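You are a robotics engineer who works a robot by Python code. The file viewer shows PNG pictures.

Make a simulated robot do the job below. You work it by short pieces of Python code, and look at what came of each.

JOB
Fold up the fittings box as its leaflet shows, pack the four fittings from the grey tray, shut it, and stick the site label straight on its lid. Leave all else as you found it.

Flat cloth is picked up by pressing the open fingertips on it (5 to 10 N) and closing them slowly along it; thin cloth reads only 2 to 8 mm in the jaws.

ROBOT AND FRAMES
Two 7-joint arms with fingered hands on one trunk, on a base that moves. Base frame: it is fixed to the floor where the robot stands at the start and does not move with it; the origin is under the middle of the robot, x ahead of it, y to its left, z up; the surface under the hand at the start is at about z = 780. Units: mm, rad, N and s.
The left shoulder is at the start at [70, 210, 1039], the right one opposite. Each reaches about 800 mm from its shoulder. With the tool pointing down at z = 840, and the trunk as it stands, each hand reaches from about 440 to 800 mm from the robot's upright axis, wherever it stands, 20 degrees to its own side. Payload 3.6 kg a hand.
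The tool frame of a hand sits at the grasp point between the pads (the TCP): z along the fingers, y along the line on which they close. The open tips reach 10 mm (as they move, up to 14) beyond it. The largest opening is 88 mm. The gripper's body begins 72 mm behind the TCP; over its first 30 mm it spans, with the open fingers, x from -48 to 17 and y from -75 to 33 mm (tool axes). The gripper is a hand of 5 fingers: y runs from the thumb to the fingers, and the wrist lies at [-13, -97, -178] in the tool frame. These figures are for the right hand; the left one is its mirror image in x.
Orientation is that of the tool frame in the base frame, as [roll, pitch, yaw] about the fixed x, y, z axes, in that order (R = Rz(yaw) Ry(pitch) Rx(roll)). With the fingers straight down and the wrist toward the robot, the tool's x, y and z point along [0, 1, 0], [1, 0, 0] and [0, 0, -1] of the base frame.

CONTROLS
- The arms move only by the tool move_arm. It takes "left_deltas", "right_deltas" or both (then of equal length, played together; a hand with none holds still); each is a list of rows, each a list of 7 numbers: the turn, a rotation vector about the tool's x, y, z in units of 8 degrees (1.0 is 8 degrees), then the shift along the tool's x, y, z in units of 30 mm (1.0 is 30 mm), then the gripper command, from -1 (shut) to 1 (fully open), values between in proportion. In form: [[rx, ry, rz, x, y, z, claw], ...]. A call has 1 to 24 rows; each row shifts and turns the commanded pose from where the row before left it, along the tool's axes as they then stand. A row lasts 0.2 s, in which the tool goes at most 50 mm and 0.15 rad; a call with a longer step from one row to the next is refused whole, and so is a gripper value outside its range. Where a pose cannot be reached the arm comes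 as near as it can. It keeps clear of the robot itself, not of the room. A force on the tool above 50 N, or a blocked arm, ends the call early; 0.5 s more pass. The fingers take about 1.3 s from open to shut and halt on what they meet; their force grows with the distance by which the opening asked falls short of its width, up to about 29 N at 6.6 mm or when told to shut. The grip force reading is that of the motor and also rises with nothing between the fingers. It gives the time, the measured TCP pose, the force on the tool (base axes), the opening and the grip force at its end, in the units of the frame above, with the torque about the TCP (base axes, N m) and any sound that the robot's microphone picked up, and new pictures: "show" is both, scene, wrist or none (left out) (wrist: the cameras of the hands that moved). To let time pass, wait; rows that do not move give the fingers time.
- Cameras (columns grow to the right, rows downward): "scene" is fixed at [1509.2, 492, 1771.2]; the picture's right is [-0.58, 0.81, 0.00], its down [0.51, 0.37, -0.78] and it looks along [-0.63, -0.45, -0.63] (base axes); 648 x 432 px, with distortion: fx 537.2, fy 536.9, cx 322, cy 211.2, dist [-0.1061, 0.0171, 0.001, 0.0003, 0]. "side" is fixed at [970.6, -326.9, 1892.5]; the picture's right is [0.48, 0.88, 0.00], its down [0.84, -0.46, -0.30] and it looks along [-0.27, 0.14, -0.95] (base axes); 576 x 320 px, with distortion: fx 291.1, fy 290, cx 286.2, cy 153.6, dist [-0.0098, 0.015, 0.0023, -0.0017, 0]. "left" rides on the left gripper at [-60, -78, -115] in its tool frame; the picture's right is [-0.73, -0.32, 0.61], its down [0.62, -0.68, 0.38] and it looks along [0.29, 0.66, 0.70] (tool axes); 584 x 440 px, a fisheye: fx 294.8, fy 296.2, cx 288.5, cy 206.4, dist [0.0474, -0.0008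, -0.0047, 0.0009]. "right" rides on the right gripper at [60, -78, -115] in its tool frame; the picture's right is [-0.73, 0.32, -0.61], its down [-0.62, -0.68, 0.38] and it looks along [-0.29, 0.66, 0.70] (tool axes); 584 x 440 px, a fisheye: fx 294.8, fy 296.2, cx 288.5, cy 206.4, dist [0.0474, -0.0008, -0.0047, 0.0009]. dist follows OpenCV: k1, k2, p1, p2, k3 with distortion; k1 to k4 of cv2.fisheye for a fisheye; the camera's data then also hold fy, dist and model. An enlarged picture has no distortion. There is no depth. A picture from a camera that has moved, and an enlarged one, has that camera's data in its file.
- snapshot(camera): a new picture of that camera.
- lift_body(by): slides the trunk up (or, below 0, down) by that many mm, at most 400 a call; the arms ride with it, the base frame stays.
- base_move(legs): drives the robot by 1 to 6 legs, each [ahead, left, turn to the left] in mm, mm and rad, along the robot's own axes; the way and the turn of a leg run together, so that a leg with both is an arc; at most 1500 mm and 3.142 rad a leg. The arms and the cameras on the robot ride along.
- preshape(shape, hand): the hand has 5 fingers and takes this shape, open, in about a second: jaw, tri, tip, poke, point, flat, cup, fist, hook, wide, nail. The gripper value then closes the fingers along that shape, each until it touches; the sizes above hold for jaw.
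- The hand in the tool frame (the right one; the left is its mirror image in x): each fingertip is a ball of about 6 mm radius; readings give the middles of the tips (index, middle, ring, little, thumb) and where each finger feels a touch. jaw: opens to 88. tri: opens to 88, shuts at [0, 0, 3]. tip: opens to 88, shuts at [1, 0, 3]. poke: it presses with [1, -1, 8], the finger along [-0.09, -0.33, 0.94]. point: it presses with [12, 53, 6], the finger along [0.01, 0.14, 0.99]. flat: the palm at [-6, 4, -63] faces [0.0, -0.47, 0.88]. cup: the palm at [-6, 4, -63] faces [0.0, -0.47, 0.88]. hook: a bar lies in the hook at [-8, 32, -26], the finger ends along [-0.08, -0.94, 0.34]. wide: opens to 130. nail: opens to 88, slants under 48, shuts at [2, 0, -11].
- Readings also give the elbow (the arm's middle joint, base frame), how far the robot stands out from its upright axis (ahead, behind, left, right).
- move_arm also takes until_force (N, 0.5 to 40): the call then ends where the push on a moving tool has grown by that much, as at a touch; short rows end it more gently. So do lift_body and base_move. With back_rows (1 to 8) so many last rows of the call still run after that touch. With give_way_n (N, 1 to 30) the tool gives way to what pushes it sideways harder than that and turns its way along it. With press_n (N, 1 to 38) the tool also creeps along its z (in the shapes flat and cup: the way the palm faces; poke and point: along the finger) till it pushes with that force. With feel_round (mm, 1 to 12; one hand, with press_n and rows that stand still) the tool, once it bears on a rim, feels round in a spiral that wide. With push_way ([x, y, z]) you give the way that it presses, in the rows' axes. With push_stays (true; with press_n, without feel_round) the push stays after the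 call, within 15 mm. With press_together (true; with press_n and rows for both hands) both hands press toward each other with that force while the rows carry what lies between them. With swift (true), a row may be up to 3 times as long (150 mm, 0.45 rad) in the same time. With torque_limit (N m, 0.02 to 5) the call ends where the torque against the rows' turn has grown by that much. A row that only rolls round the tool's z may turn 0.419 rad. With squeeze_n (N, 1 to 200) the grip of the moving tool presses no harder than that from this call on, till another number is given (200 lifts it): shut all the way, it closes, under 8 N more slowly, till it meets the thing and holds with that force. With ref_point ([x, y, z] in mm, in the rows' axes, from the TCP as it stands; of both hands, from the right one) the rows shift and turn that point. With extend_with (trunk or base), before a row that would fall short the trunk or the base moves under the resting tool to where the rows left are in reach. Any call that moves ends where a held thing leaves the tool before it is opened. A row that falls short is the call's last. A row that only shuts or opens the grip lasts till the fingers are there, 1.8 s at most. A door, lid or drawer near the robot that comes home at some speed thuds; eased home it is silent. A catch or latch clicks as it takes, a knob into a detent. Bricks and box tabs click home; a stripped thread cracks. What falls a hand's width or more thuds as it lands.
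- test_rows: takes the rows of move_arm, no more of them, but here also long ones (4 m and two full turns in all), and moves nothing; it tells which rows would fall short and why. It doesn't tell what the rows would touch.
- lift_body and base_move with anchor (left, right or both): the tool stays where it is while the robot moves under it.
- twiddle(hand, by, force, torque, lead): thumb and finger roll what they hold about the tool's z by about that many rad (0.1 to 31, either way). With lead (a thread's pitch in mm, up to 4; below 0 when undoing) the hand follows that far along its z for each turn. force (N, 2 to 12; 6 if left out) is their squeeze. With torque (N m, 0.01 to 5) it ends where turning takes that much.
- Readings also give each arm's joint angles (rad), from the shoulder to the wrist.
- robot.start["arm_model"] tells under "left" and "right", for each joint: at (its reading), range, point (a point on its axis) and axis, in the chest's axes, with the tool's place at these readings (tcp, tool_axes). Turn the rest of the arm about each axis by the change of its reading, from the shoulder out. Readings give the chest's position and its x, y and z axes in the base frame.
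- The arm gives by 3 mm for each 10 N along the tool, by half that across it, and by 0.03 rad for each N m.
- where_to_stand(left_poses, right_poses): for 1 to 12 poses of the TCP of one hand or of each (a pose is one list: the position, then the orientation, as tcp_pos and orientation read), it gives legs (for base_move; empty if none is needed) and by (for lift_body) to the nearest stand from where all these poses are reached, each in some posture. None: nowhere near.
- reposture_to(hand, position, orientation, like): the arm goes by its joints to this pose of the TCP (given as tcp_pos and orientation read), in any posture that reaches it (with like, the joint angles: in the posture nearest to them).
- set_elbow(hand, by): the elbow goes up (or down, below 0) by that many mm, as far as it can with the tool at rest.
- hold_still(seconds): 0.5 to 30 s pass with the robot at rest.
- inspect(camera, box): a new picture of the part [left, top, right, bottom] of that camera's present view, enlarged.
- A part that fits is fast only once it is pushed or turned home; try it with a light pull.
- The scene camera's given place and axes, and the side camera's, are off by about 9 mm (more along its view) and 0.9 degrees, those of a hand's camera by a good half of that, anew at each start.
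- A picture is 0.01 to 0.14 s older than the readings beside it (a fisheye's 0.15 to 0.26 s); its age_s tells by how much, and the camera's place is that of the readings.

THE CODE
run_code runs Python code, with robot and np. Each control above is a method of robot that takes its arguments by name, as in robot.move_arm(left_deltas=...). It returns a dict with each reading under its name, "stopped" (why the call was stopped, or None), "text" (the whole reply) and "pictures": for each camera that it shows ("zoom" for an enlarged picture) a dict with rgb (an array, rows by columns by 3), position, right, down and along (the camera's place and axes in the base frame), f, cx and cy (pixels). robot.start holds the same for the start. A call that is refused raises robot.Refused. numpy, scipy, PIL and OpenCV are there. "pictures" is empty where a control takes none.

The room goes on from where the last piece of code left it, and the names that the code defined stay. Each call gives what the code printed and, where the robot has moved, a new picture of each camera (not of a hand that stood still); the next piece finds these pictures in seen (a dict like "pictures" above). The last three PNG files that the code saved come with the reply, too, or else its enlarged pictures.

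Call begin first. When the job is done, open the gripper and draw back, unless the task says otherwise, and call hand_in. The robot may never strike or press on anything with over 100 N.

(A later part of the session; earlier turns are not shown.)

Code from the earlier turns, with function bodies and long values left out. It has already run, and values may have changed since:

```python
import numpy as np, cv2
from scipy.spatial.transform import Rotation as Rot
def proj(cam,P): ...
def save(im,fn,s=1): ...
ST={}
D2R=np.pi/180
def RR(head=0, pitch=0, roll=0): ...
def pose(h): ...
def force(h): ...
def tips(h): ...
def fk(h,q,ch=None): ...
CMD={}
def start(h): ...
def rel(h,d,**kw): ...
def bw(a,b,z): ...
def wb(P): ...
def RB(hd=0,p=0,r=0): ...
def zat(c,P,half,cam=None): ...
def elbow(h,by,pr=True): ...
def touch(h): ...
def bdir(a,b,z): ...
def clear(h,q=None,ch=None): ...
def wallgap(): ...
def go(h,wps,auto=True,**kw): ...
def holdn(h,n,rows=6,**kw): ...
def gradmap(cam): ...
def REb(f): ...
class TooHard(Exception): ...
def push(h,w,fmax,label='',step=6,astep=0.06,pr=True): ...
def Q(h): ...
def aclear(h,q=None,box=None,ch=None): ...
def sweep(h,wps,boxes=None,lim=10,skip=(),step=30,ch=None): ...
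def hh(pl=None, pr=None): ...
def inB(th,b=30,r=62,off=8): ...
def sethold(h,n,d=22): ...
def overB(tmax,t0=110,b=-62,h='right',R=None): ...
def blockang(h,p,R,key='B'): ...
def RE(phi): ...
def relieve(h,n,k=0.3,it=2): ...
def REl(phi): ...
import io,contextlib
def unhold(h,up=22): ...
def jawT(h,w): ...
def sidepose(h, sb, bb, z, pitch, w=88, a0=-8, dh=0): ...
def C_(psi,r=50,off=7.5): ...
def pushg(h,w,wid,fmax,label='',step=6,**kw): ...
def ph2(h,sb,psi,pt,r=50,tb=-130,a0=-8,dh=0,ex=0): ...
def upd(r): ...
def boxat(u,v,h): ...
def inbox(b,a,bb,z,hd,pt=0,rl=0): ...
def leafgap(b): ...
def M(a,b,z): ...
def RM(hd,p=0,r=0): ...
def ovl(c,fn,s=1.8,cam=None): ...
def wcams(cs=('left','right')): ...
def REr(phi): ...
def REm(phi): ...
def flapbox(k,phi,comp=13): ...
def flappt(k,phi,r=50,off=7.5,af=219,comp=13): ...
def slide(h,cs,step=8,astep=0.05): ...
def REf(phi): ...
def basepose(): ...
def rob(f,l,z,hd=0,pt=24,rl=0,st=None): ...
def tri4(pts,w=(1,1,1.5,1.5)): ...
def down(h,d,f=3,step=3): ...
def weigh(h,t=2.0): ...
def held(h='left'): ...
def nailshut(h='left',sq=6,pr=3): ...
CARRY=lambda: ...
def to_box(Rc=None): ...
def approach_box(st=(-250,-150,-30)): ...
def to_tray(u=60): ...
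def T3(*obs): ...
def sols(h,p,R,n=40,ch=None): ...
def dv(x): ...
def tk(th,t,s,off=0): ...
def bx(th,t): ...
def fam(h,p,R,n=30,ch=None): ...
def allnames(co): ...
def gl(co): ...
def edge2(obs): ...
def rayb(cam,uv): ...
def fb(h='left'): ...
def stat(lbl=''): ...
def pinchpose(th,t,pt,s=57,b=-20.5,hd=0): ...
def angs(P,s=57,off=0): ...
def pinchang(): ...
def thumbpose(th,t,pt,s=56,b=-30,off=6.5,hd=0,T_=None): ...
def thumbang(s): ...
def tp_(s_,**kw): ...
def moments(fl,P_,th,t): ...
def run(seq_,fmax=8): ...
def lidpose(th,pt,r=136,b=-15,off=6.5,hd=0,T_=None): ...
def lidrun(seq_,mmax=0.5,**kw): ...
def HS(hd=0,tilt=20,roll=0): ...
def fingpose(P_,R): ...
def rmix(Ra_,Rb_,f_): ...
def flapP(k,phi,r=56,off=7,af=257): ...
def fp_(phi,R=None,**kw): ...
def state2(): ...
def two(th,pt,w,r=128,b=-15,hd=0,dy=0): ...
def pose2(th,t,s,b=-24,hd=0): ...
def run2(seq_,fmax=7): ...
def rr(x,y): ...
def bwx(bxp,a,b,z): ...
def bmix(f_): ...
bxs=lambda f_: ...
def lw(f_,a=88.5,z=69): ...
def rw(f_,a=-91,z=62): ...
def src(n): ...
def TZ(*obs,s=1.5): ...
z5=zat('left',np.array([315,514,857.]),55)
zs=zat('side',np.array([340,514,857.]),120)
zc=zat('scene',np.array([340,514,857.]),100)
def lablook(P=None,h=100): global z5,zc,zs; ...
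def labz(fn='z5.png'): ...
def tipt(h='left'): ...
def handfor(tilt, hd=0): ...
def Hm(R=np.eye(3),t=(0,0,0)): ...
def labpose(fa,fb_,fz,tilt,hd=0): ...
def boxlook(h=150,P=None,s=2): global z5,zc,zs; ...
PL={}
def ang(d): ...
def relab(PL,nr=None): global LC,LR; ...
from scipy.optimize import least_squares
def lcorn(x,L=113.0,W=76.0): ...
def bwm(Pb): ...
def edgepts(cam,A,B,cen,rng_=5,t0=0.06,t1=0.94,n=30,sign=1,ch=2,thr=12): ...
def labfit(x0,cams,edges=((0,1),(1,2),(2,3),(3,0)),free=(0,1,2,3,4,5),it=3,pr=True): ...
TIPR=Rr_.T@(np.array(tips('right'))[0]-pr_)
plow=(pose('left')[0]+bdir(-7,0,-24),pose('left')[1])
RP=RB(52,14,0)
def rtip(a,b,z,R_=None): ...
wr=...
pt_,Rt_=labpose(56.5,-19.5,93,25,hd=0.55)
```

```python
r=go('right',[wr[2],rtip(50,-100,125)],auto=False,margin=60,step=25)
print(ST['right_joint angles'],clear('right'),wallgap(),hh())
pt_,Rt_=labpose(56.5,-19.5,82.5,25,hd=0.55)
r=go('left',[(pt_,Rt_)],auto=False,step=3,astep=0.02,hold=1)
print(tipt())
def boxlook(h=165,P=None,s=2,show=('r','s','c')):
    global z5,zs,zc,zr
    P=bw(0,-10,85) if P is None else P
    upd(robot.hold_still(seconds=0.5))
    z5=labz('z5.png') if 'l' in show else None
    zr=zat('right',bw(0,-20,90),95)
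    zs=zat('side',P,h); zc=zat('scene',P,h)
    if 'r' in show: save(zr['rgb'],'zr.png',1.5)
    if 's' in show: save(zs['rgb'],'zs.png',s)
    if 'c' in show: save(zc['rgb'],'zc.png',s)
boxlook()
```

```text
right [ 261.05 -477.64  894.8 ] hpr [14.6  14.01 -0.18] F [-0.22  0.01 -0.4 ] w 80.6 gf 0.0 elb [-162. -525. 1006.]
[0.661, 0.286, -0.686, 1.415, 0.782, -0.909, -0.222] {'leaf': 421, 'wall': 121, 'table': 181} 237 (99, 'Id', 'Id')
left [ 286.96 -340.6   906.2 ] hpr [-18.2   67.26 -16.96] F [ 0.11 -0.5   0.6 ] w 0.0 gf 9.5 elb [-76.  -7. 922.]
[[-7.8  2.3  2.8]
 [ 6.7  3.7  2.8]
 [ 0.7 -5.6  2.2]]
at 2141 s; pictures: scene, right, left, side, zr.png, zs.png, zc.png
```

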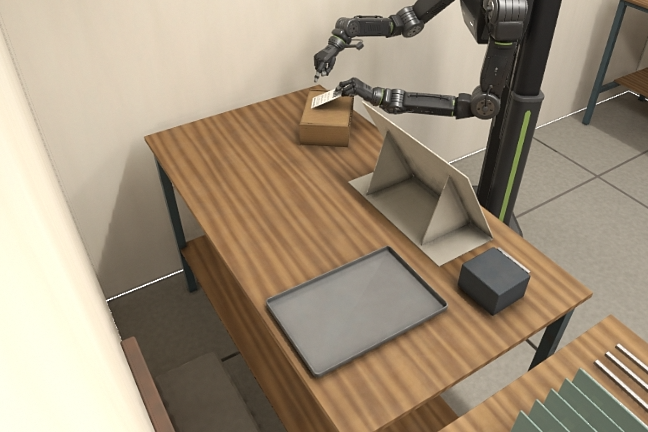

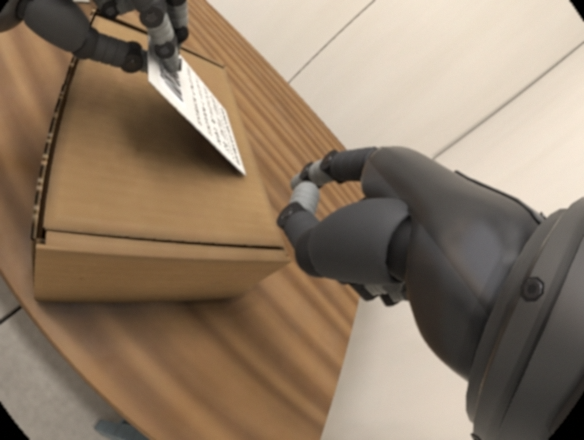

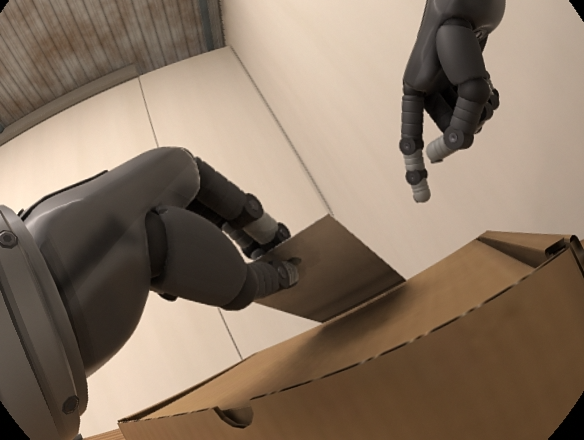

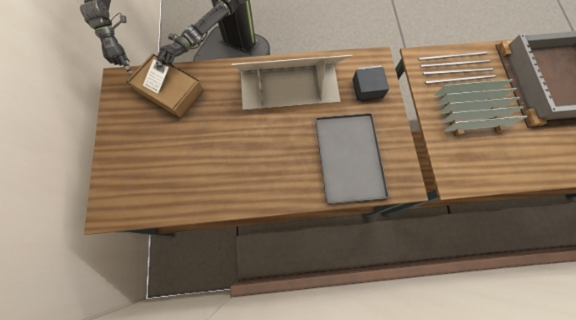

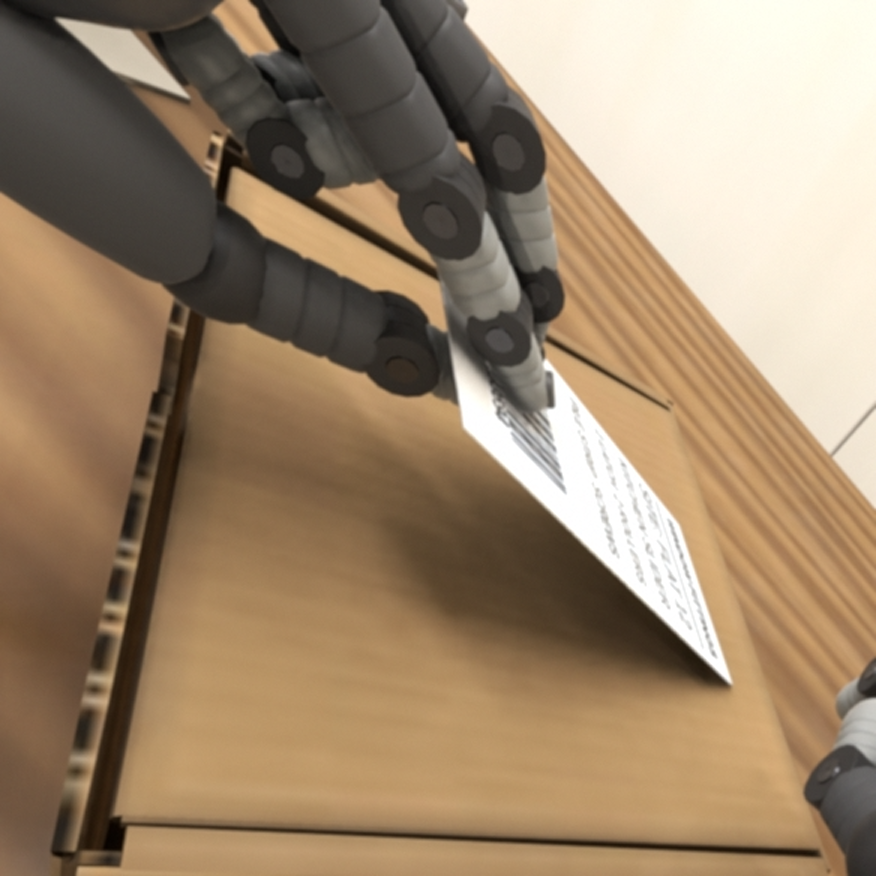

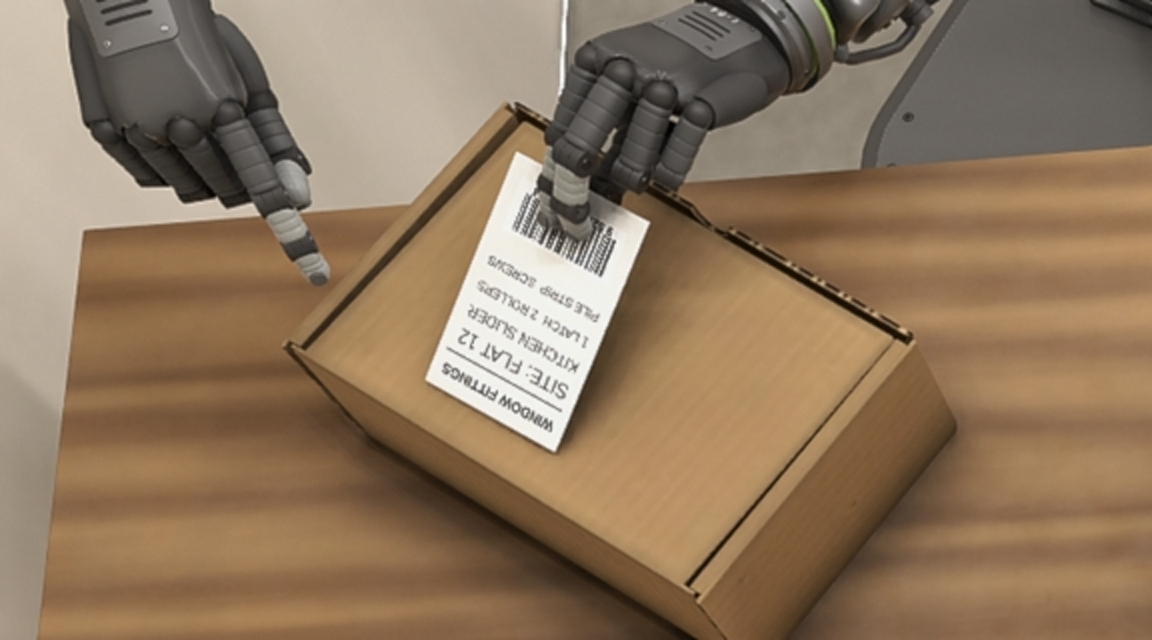

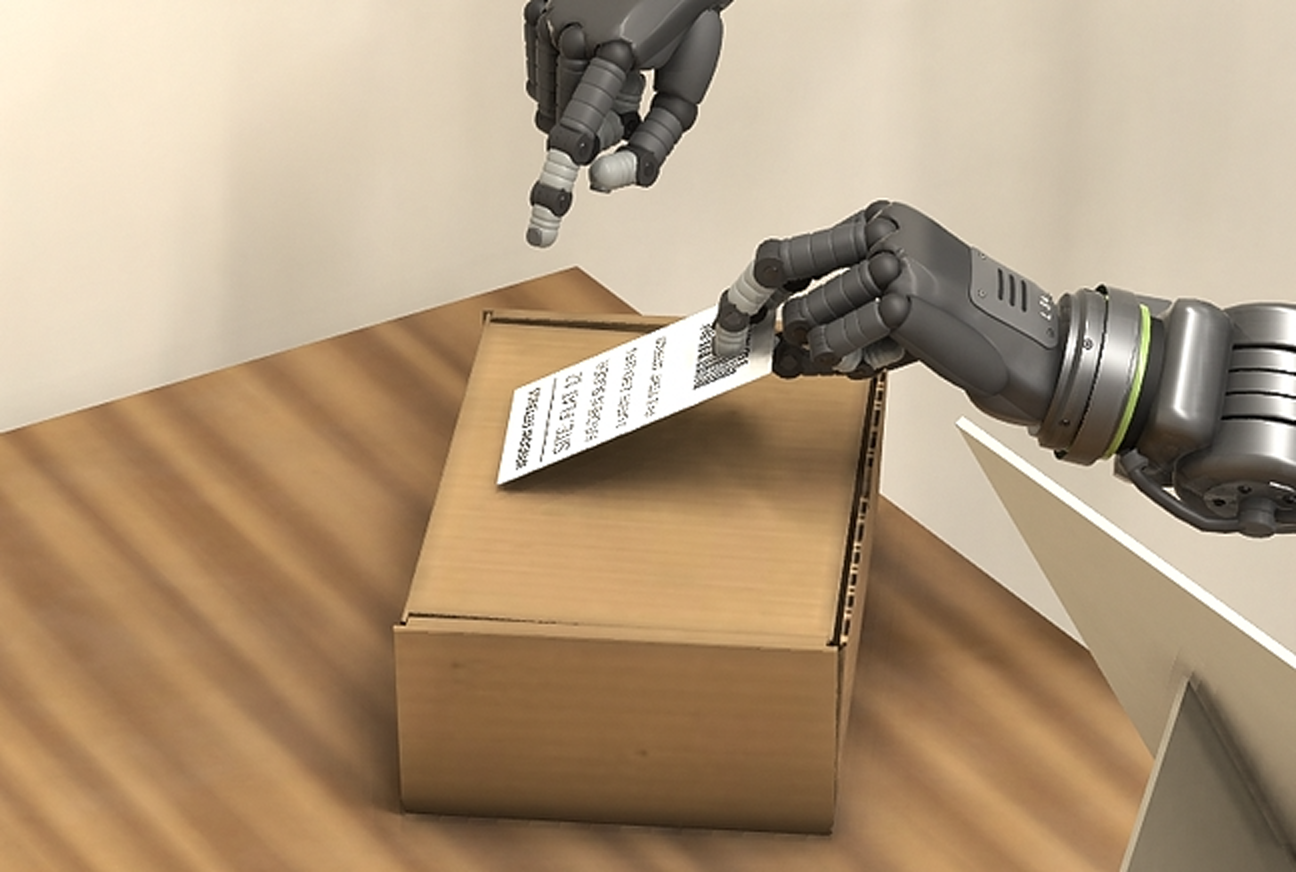

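```python
for nm,a,b in [('nl',(648,221),(771,372)),('fr',(426,380),(514,390)),('fl',(556,451),(497,486))]:
    w_=TZ((zs,a),(zc,b),s=2); PL[nm]=wb(w_[0]); print(nm,PL[nm].round(1),w_[1])
print('label long',ang(PL['fl']-PL['nl']),'far edge',ang(PL['fl']-PL['fr'])-90)
XL=labfit([6,-19,105,3,26,0],[zs,zc])
stat()
```

```text
nl [-45.8  16.1 131. ] [1.0, 1.0]
fr [ 59.4 -54.2  80.8] [1.2, 1.2]
fl [56.1 21.1 80.9] [1.0, 1.0]
label long 2.8067256911682215 far edge 2.4743016207947477
label centre [ 11.   -9.7 117.3] head 2.41 tilt 25.77 roll 0.99 shift [-0.  -0.1] med res 0.02 n [30, 30, 30, 20, 11]
[[-38.5 -49.8 141.3]
 [ 63.2 -45.5  92.2]
 [ 60.6  30.4  93.3]
 [-41.1  26.1 142.5]]
 L [ 0.  -0.1  0.1] R [-0.2  0.  -0.3] w 0.0 gf 10.3 {'I': [-30.3, -31.1, 121.2], 'M': [-30.0, -16.0, 122.0], 'T': [-30.7, -24.2, 121.9]} tipsI/T [-28.1 -31.4 125.6] [-32.1 -24.  117.5] Rtip [  53.  -101.5  124.3] [-0.05, 0.02, -0.27, 1.59, 0.68, 0.38, -0.58]
at 2141 s; pictures: scene, side
```

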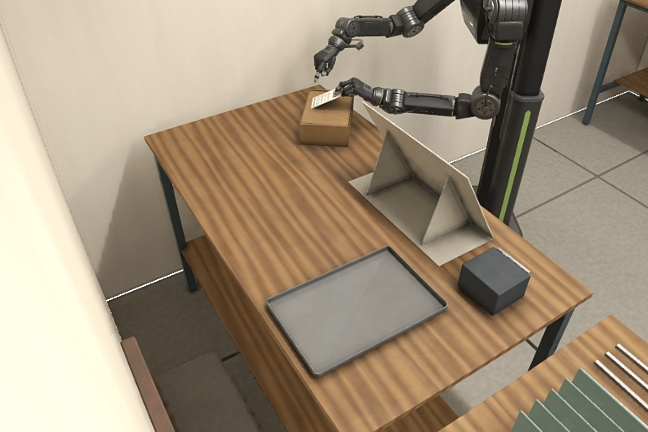

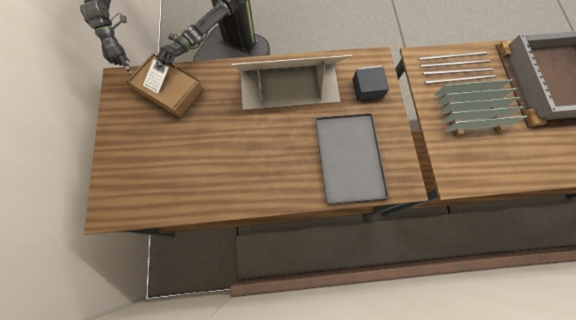

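```python
relab(PL)
pt_,Rt_=labpose(56.5,-20,81.5,25.5,hd=0.2)
r=go('left',[(pt_,Rt_)],auto=False,step=1.5,astep=0.012,hold=1)
FE=np.array([56.5,-20,78.5])
T0=wb(pt_)-[0,0,3.0]; print('T0',T0)
def arc(dt):
    d=T0-FE; c,s=np.cos(dt*D2R),np.sin(dt*D2R)
    # rotate about b so that the pinch sinks
    return bw(*(FE+np.array([d[0]*c-d[2]*s,d[1],d[0]*s+d[2]*c])))
print([wb(arc(k)).round(1) for k in (0,4,8,12,14)])
r=go('left',[(arc(k),Rt_) for k in (0,2,4,6,8)],auto=False,step=2,until_force=2.5)
print(ST['stopped']); stat('arc8')
boxlook()
```

```text
[[ 0.04  0.99 -0.11]
 [-0.07  0.11  0.99]
 [ 1.   -0.03  0.08]] [ 3.3 -1.4 43.8]
left [ 285.17 -335.49  907.  ] hpr [-19.47  67.71 -18.24] F [-0.17  0.14  0.5 ] w 0.0 gf 10.1 elb [-67.   1. 924.]
T0 [-34.83 -22.14 120.14]
[array([-34.8, -22.1, 120.1]), array([-37.5, -22.1, 113.7]), array([-39.7, -22.1, 107. ]), array([-41.5, -22.1, 100.2]), array([-42.2, -22.1,  96.8])]
left [ 282.14 -334.31  889.1 ] hpr [-19.51  67.7  -18.39] F [-0.37 -0.16  0.  ] w 0.0 gf 10.3 elb [-61.   8. 920.]
None
arc8 L [-0.6 -0.4  0.2] R [-0.3 -0.1  0.1] w 0.0 gf 9.5 {'I': [-37.1, -27.7, 105.0], 'M': [-36.9, -15.3, 104.8], 'T': [-38.5, -22.5, 104.4]} tipsI/T [-35.9 -29.6 108.2] [-40.2 -22.3 101.7] Rtip [  53.  -101.3  124.2] [-0.04, 0.1, -0.33, 1.54, 0.67, 0.46, -0.48]
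at 2146 s; pictures: scene, left, side, zr.png, zs.png, zc.png
```

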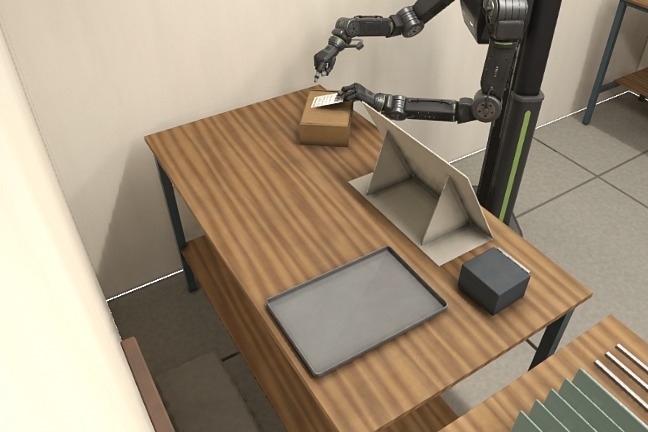

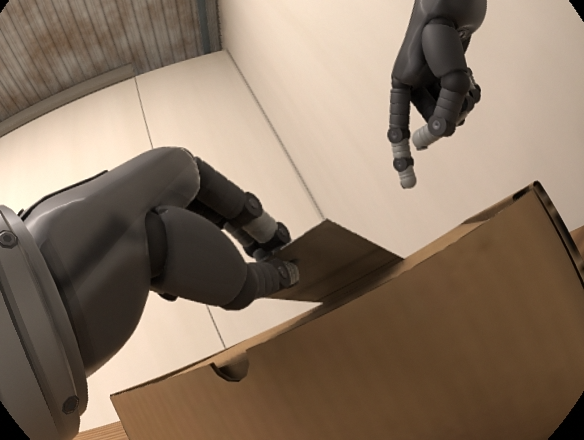

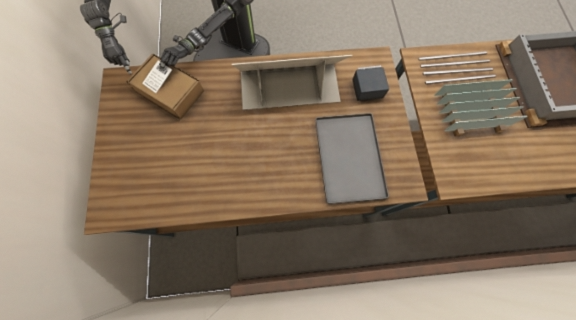

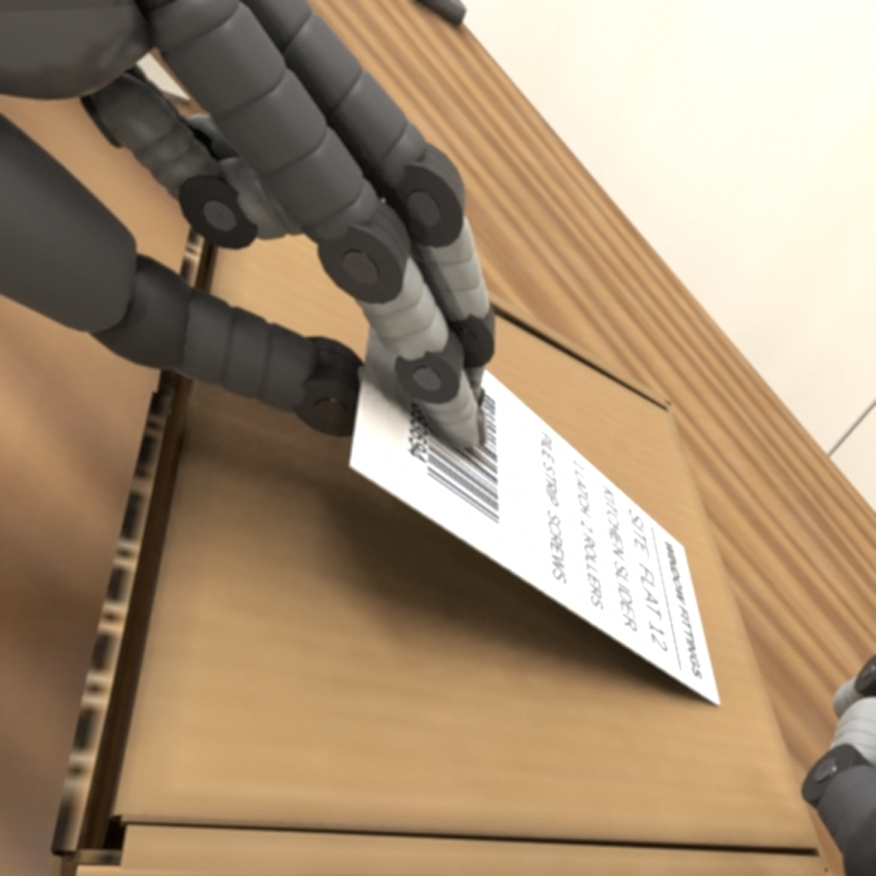

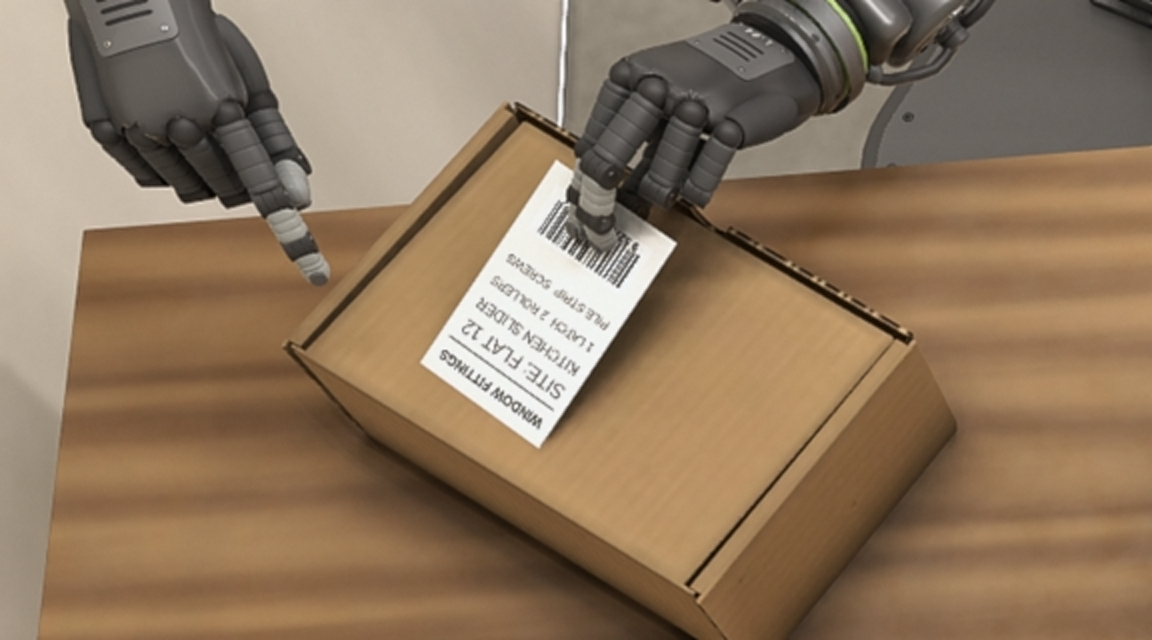

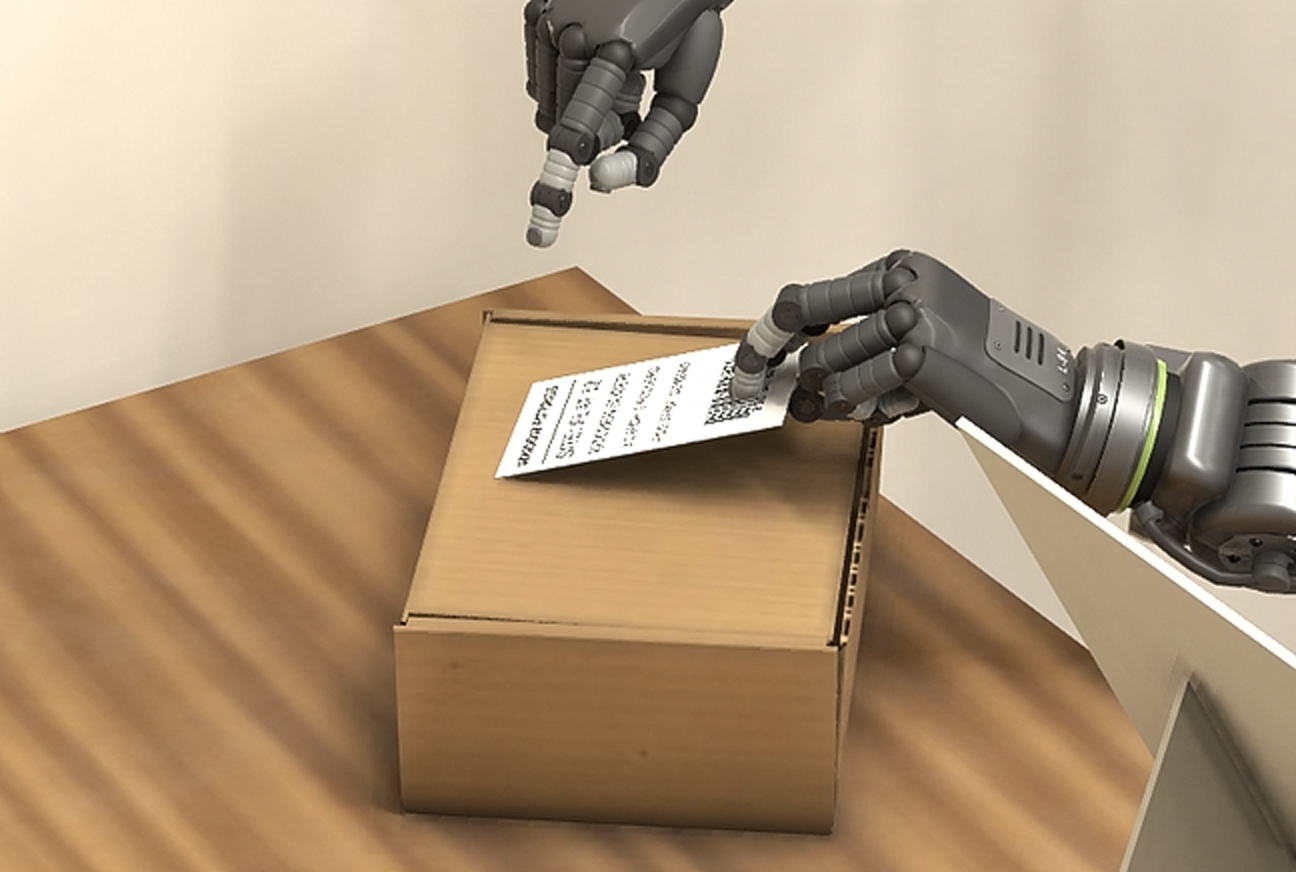

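```python
for nm,a,b in [('nl',(677,242),(782,426)),('fr',(420,362),(533,383)),('fl',(539,447),(495,477))]:
    w_=TZ((zs,a),(zc,b),s=2); PL[nm]=wb(w_[0]); print(nm,PL[nm].round(1),w_[1])
print('label long',ang(PL['fl']-PL['nl']),'far edge',ang(PL['fl']-PL['fr'])-90)
def sidefit(x0,zfar=79.5,pr=True,cam=None):
    # side camera only: far edge centre is held at the lid's height
    cam=zs if cam is None else cam
    x=np.array(x0,float)
    def full(y):
        y=np.array(y); return np.array([y[0],y[1],zfar+56.5*np.sin(y[3]*D2R),y[2],y[3],y[4]])
    y=x[[0,1,3,4,5]]
    for k in range(4):
        Cn=bwm(lcorn(full(y))); obs=[]
        for i,j in ((0,1),(1,2),(2,3),(3,0)):
            e=edgepts(cam,Cn[i],Cn[j],Cn.mean(0),rng_=[7,4,2.4,2.4][k],thr=25)
            if len(e)>4: obs.append((i,j,e))
        def res(y):
            Cn=bwm(lcorn(full(y))); o=[]
            for i,j,e in obs:
                a,b=proj(cam,Cn[[i,j]]); d=(b-a)/np.linalg.norm(b-a); o+=list((e-a)@np.array([-d[1],d[0]]))
            return np.array(o+[0.3*y[4]])
        s=least_squares(res,y,loss='soft_l1',f_scale=0.3); y=s.x
    x=full(y)
    if pr: print('label centre',x[:3].round(1),'head %.2f tilt %.2f roll %.2f'%tuple(x[3:]),'med res %.2f'%np.median(abs(s.fun)),'n',[len(o[2]) for o in obs]); print(lcorn(x).round(1))
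    return x
XL=sidefit([1,-22,95,-4,15,0])
print(tipt())
```

```text
nl [-50.7  19.5 111.2] [0.8, 0.8]
fr [ 53.2 -64.4  78.8] [1.1, 1.1]
fl [58.2 12.  79.4] [1.2, 1.2]
label long -3.975750580797311 far edge -3.7862684249314924
label centre [  2.8 -21.9  95. ] head -3.67 tilt 15.91 roll -0.45 med res 0.04 n [30, 30, 30, 20]
[[-53.8 -56.4 110.8]
 [ 54.7 -63.3  79.8]
 [ 59.4  12.5  79.2]
 [-49.1  19.5 110.2]]
[[-7.7  2.   3. ]
 [ 5.9  3.8  3.1]
 [ 0.3 -4.7  1.1]]
at 2146 s; pictures: none, as the robot has not moved
```

```python
def yawl(d,da=0,db=0,dz=0):
    p0,Rh=start('left')
    return go('left',[(p0+bdir(da,db,dz),Rot.from_euler('z',d*D2R).as_matrix()@Rh)],auto=False,step=1.0,astep=0.012,hold=1)
r=yawl(3.9,db=-0.8)
stat('yaw'); boxlook()
XL=sidefit([2.8,-20.5,95,-1,16,0]); print(tipt())
```

```text
left [ 281.91 -335.28  889.4 ] hpr [-16.79  67.95 -17.16] F [ 0.23  0.21 -0.3 ] w 0.0 gf 10.1 elb [-78.  -9. 921.]
yaw L [-0.3 -0.2 -0.2] R [ 0.5  0.  -0. ] w 0.0 gf 9.5 {'I': [-35.7, -30.3, 105.5], 'M': [-38.1, -14.4, 104.7], 'T': [-38.2, -23.0, 105.1]} tipsI/T [-34.8 -30.5 108. ] [-39.9 -23.2 101.9] Rtip [  53.  -101.5  124.3] [-0.05, 0.03, -0.3, 1.53, 0.66, 0.48, -0.55]
label centre [  3.1 -19.9  94.9] head 0.55 tilt 15.82 roll -2.14 med res 0.06 n [30, 30, 30, 18]
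[[-50.5 -58.4 111.7]
 [ 58.2 -57.4  80.9]
 [ 56.7  18.6  78.1]
 [-52.   17.5 108.9]]
[[-8.   1.8  3.5]
 [ 8.3  4.2  1.8]
 [ 0.3 -4.7  1.1]]
at 2148 s; pictures: scene, side, zr.png, zs.png, zc.png
```

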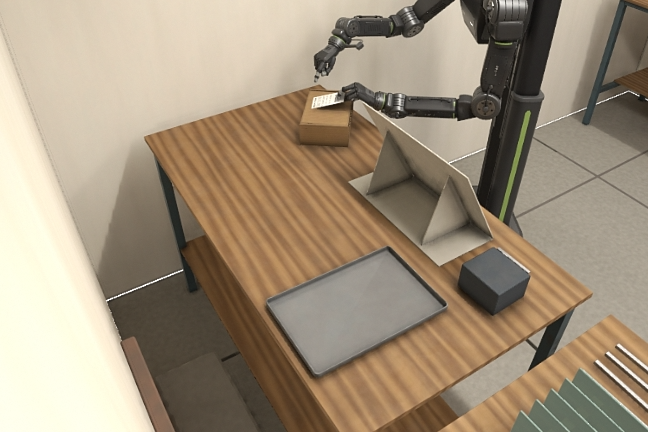

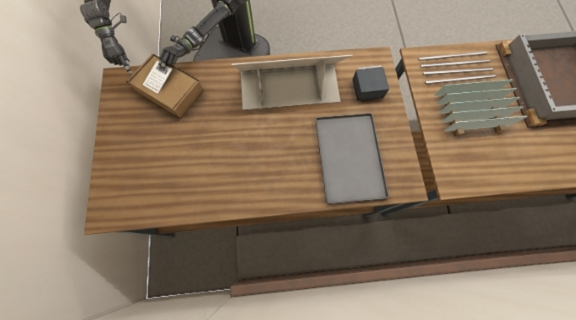

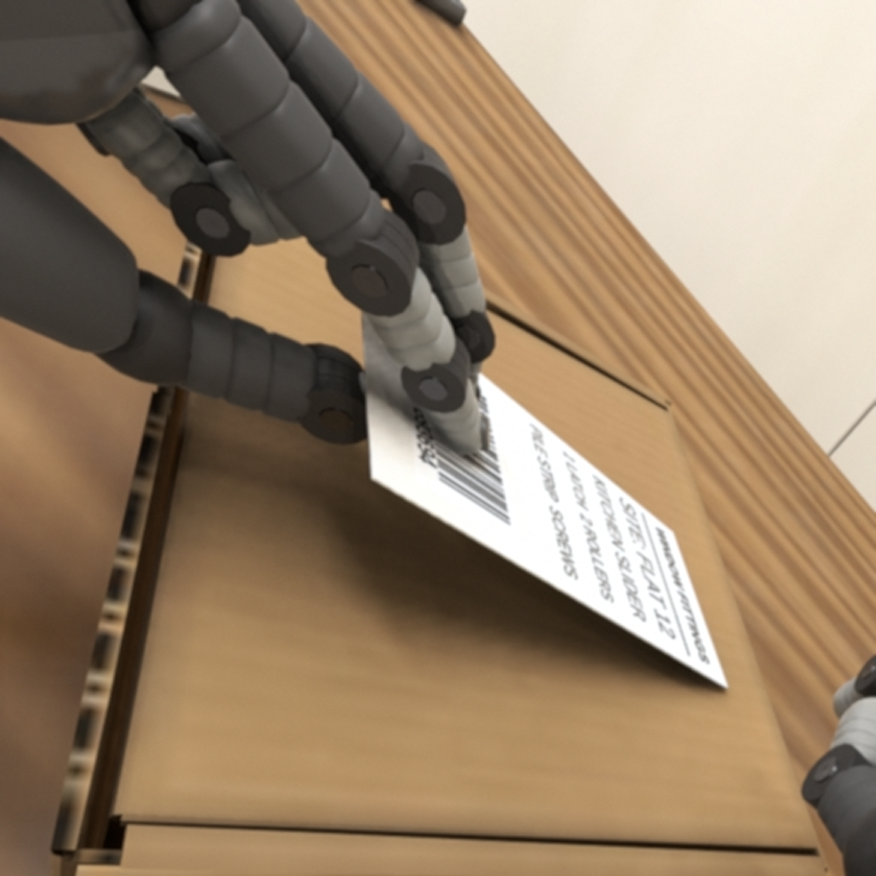

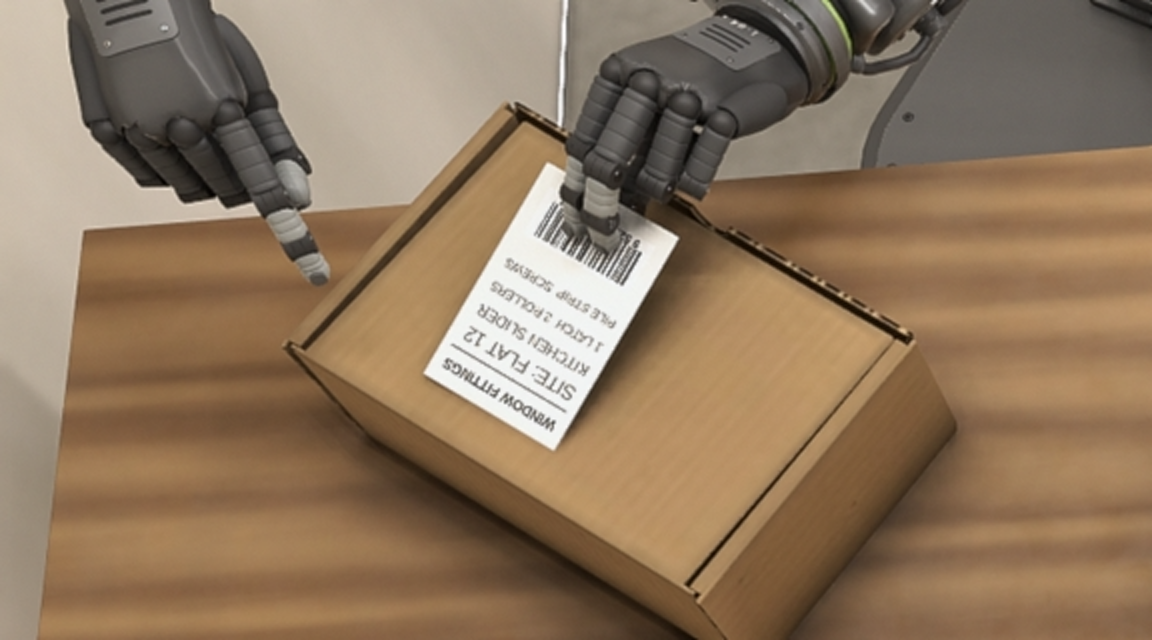

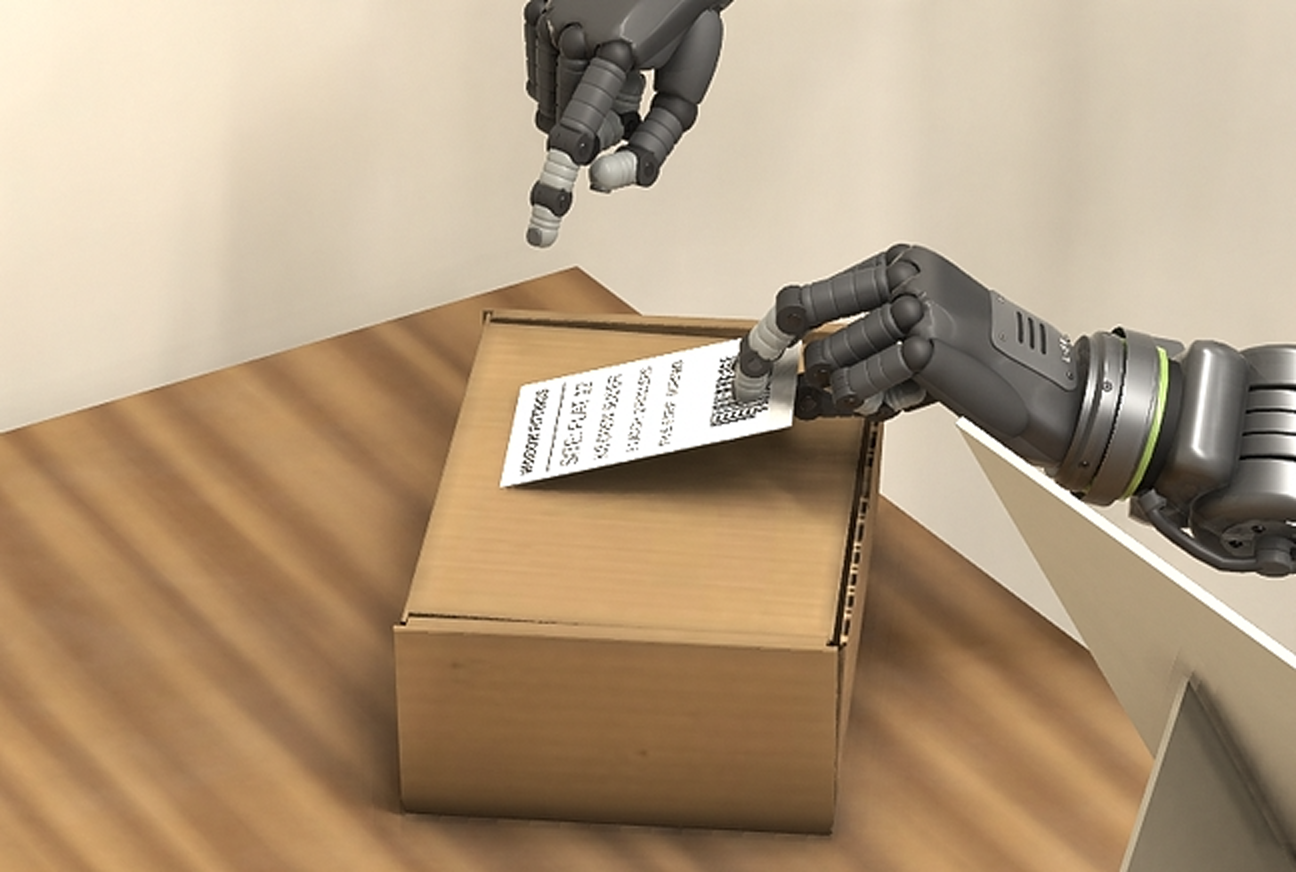

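```python
print(hh(None,rtip(45,-20,90)))
r=go('right',[rtip(48,-45,118),rtip(45,-19,100)],auto=False,margin=60,step=10)
print(wb(np.array(tips('right'))[0]).round(1),hh(),clear('right'))
boxlook(show=('r','s','c'))
XL=sidefit(XL); print(tipt())
```

```text
(41, 'Id', 'Tp')
right [ 304.16 -407.19  870.5 ] hpr [14.52 14.01 -0.3 ] F [ 0.03  0.67 -0.4 ] w 80.6 gf 0.1 elb [-121. -477. 1005.]
[ 44.7 -19.3 100.1] (40, 'Id', 'Tp') {'leaf': 348, 'wall': 170, 'table': 157}
label centre [  3.1 -19.6  94.9] head 0.48 tilt 15.80 roll -2.04 med res 0.17 n [22, 30, 30, 18]
[[-50.6 -58.  111.6]
 [ 58.1 -57.1  80.8]
 [ 56.8  18.9  78.2]
 [-52.   17.9 109. ]]
[[-8.   1.8  3.5]
 [ 8.3  4.2  1.8]
 [ 0.3 -4.7  1.1]]
at 2151 s; pictures: scene, right, side, zr.png, zs.png, zc.png
```

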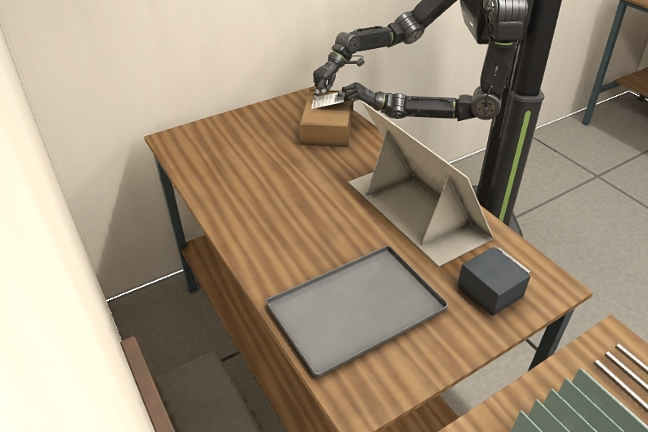

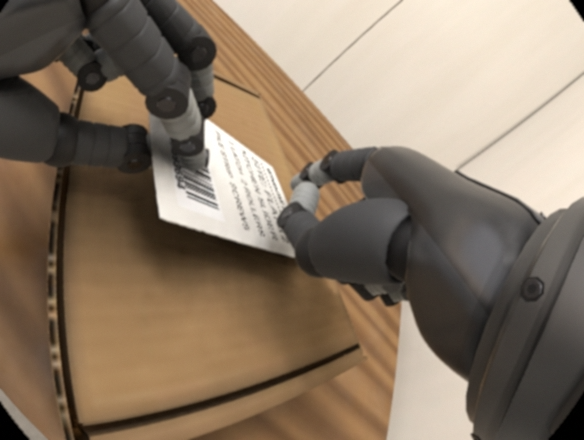

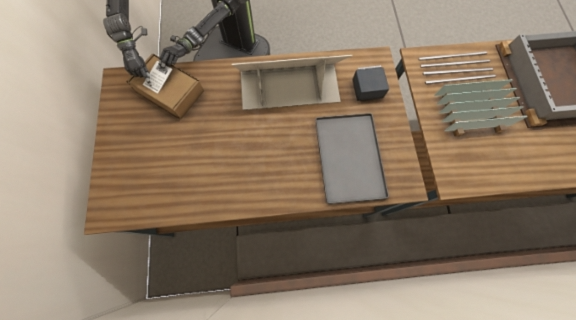

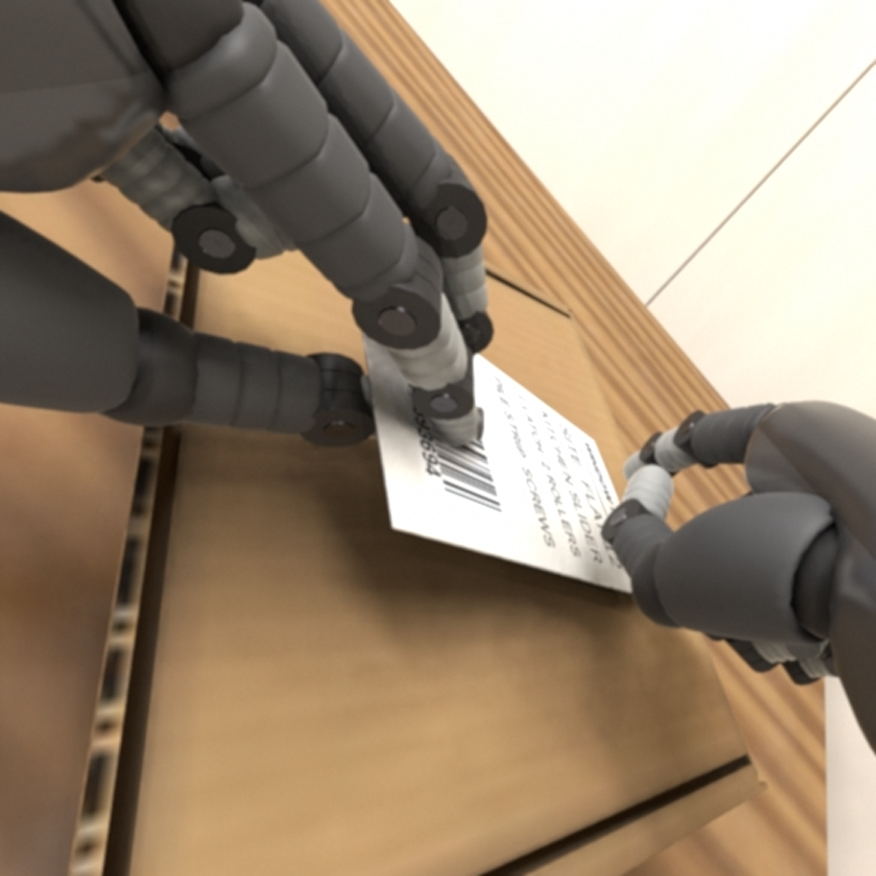

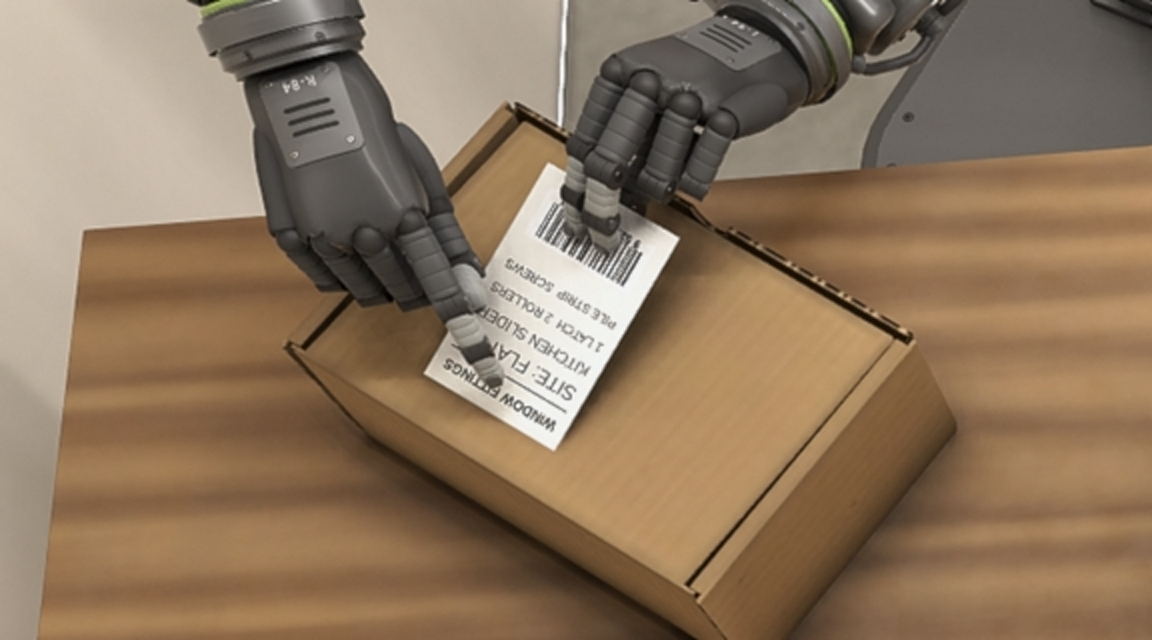

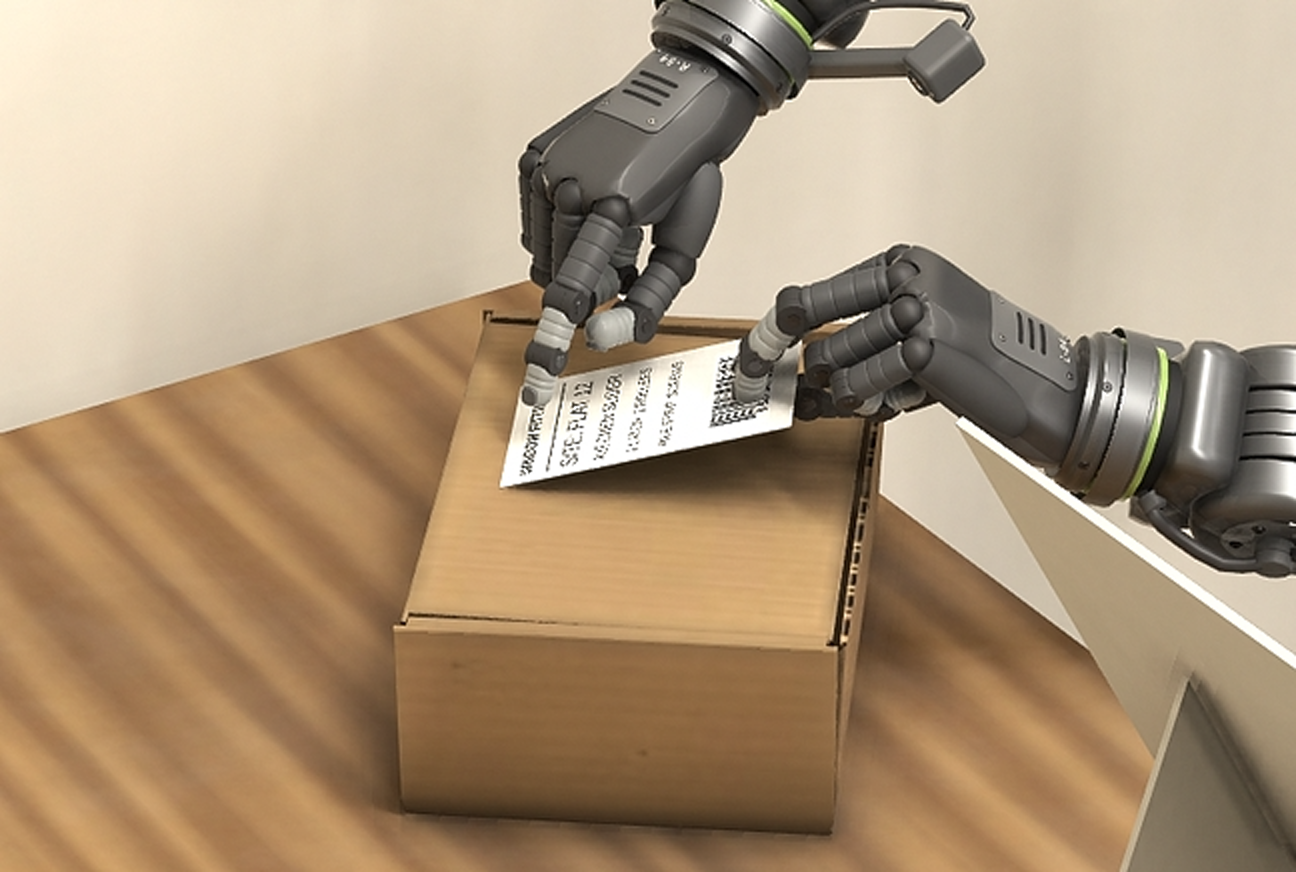

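```python
r=go('right',[rtip(43.5,-19.5,94)],auto=False,margin=60,step=3,quiet=True)
with contextlib.redirect_stdout(io.StringIO()):
    r=rel('right',(0,0,-12),step=1.2,until_force=1.6,quiet=True,auto=False,margin=60)
print(ST['stopped'],wb(np.array(tips('right'))[0]).round(1),force('right').round(1),touch('right'))
CMD['right']=pose('right')
holdn('right',2.0,rows=4)
stat('pinned'); print(touch('right'))
boxlook(show=('r','s','c'))
XL=sidefit(XL); print(tipt())
```

```text
stopped in row 8 (right hand): the force on the tool changed by as much as was asked; the commanded pose now lies on the row's line, as far along as the tool got [ 43.1 -18.5  86.7] [ 0.8 -0.4  0.3] {'T': [9.2, -56.0, 92.7]}
right [ 303.6 -405.9  857. ] hpr [14.85 14.01 -0.  ] F [-0.72 -0.1   2.4 ] w 0.0 gf 0.1 elb [-116. -475. 1006.]
pinned L [ 0.3  0.3 -1.1] R [0.1 0.2 2.7] w 0.0 gf 10.2 {'I': [-36.8, -28.5, 104.0], 'M': [-37.6, -15.8, 104.1], 'T': [-38.4, -22.7, 104.2]} tipsI/T [-35.2 -29.  108.2] [-39.3 -22.2 100.1] Rtip [ 43.2 -18.7  86.5] [-0.05, 0.03, -0.3, 1.53, 0.66, 0.48, -0.55]
{'I': [41.8, -19.1, 82.0], 'T': [9.3, -56.8, 92.1]}
label centre [  3.  -18.   95.1] head 2.06 tilt 16.03 roll 0.30 med res 0.14 n [20, 30, 30, 19]
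[[-50.  -58.  110.5]
 [ 58.6 -54.1  79.3]
 [ 55.9  21.9  79.7]
 [-52.6  18.  110.9]]
[[-6.9  2.2  3.1]
 [ 6.   4.3  2.3]
 [ 1.  -5.9  2.4]]
at 2157 s; pictures: scene, right, side, zr.png, zs.png, zc.png
```

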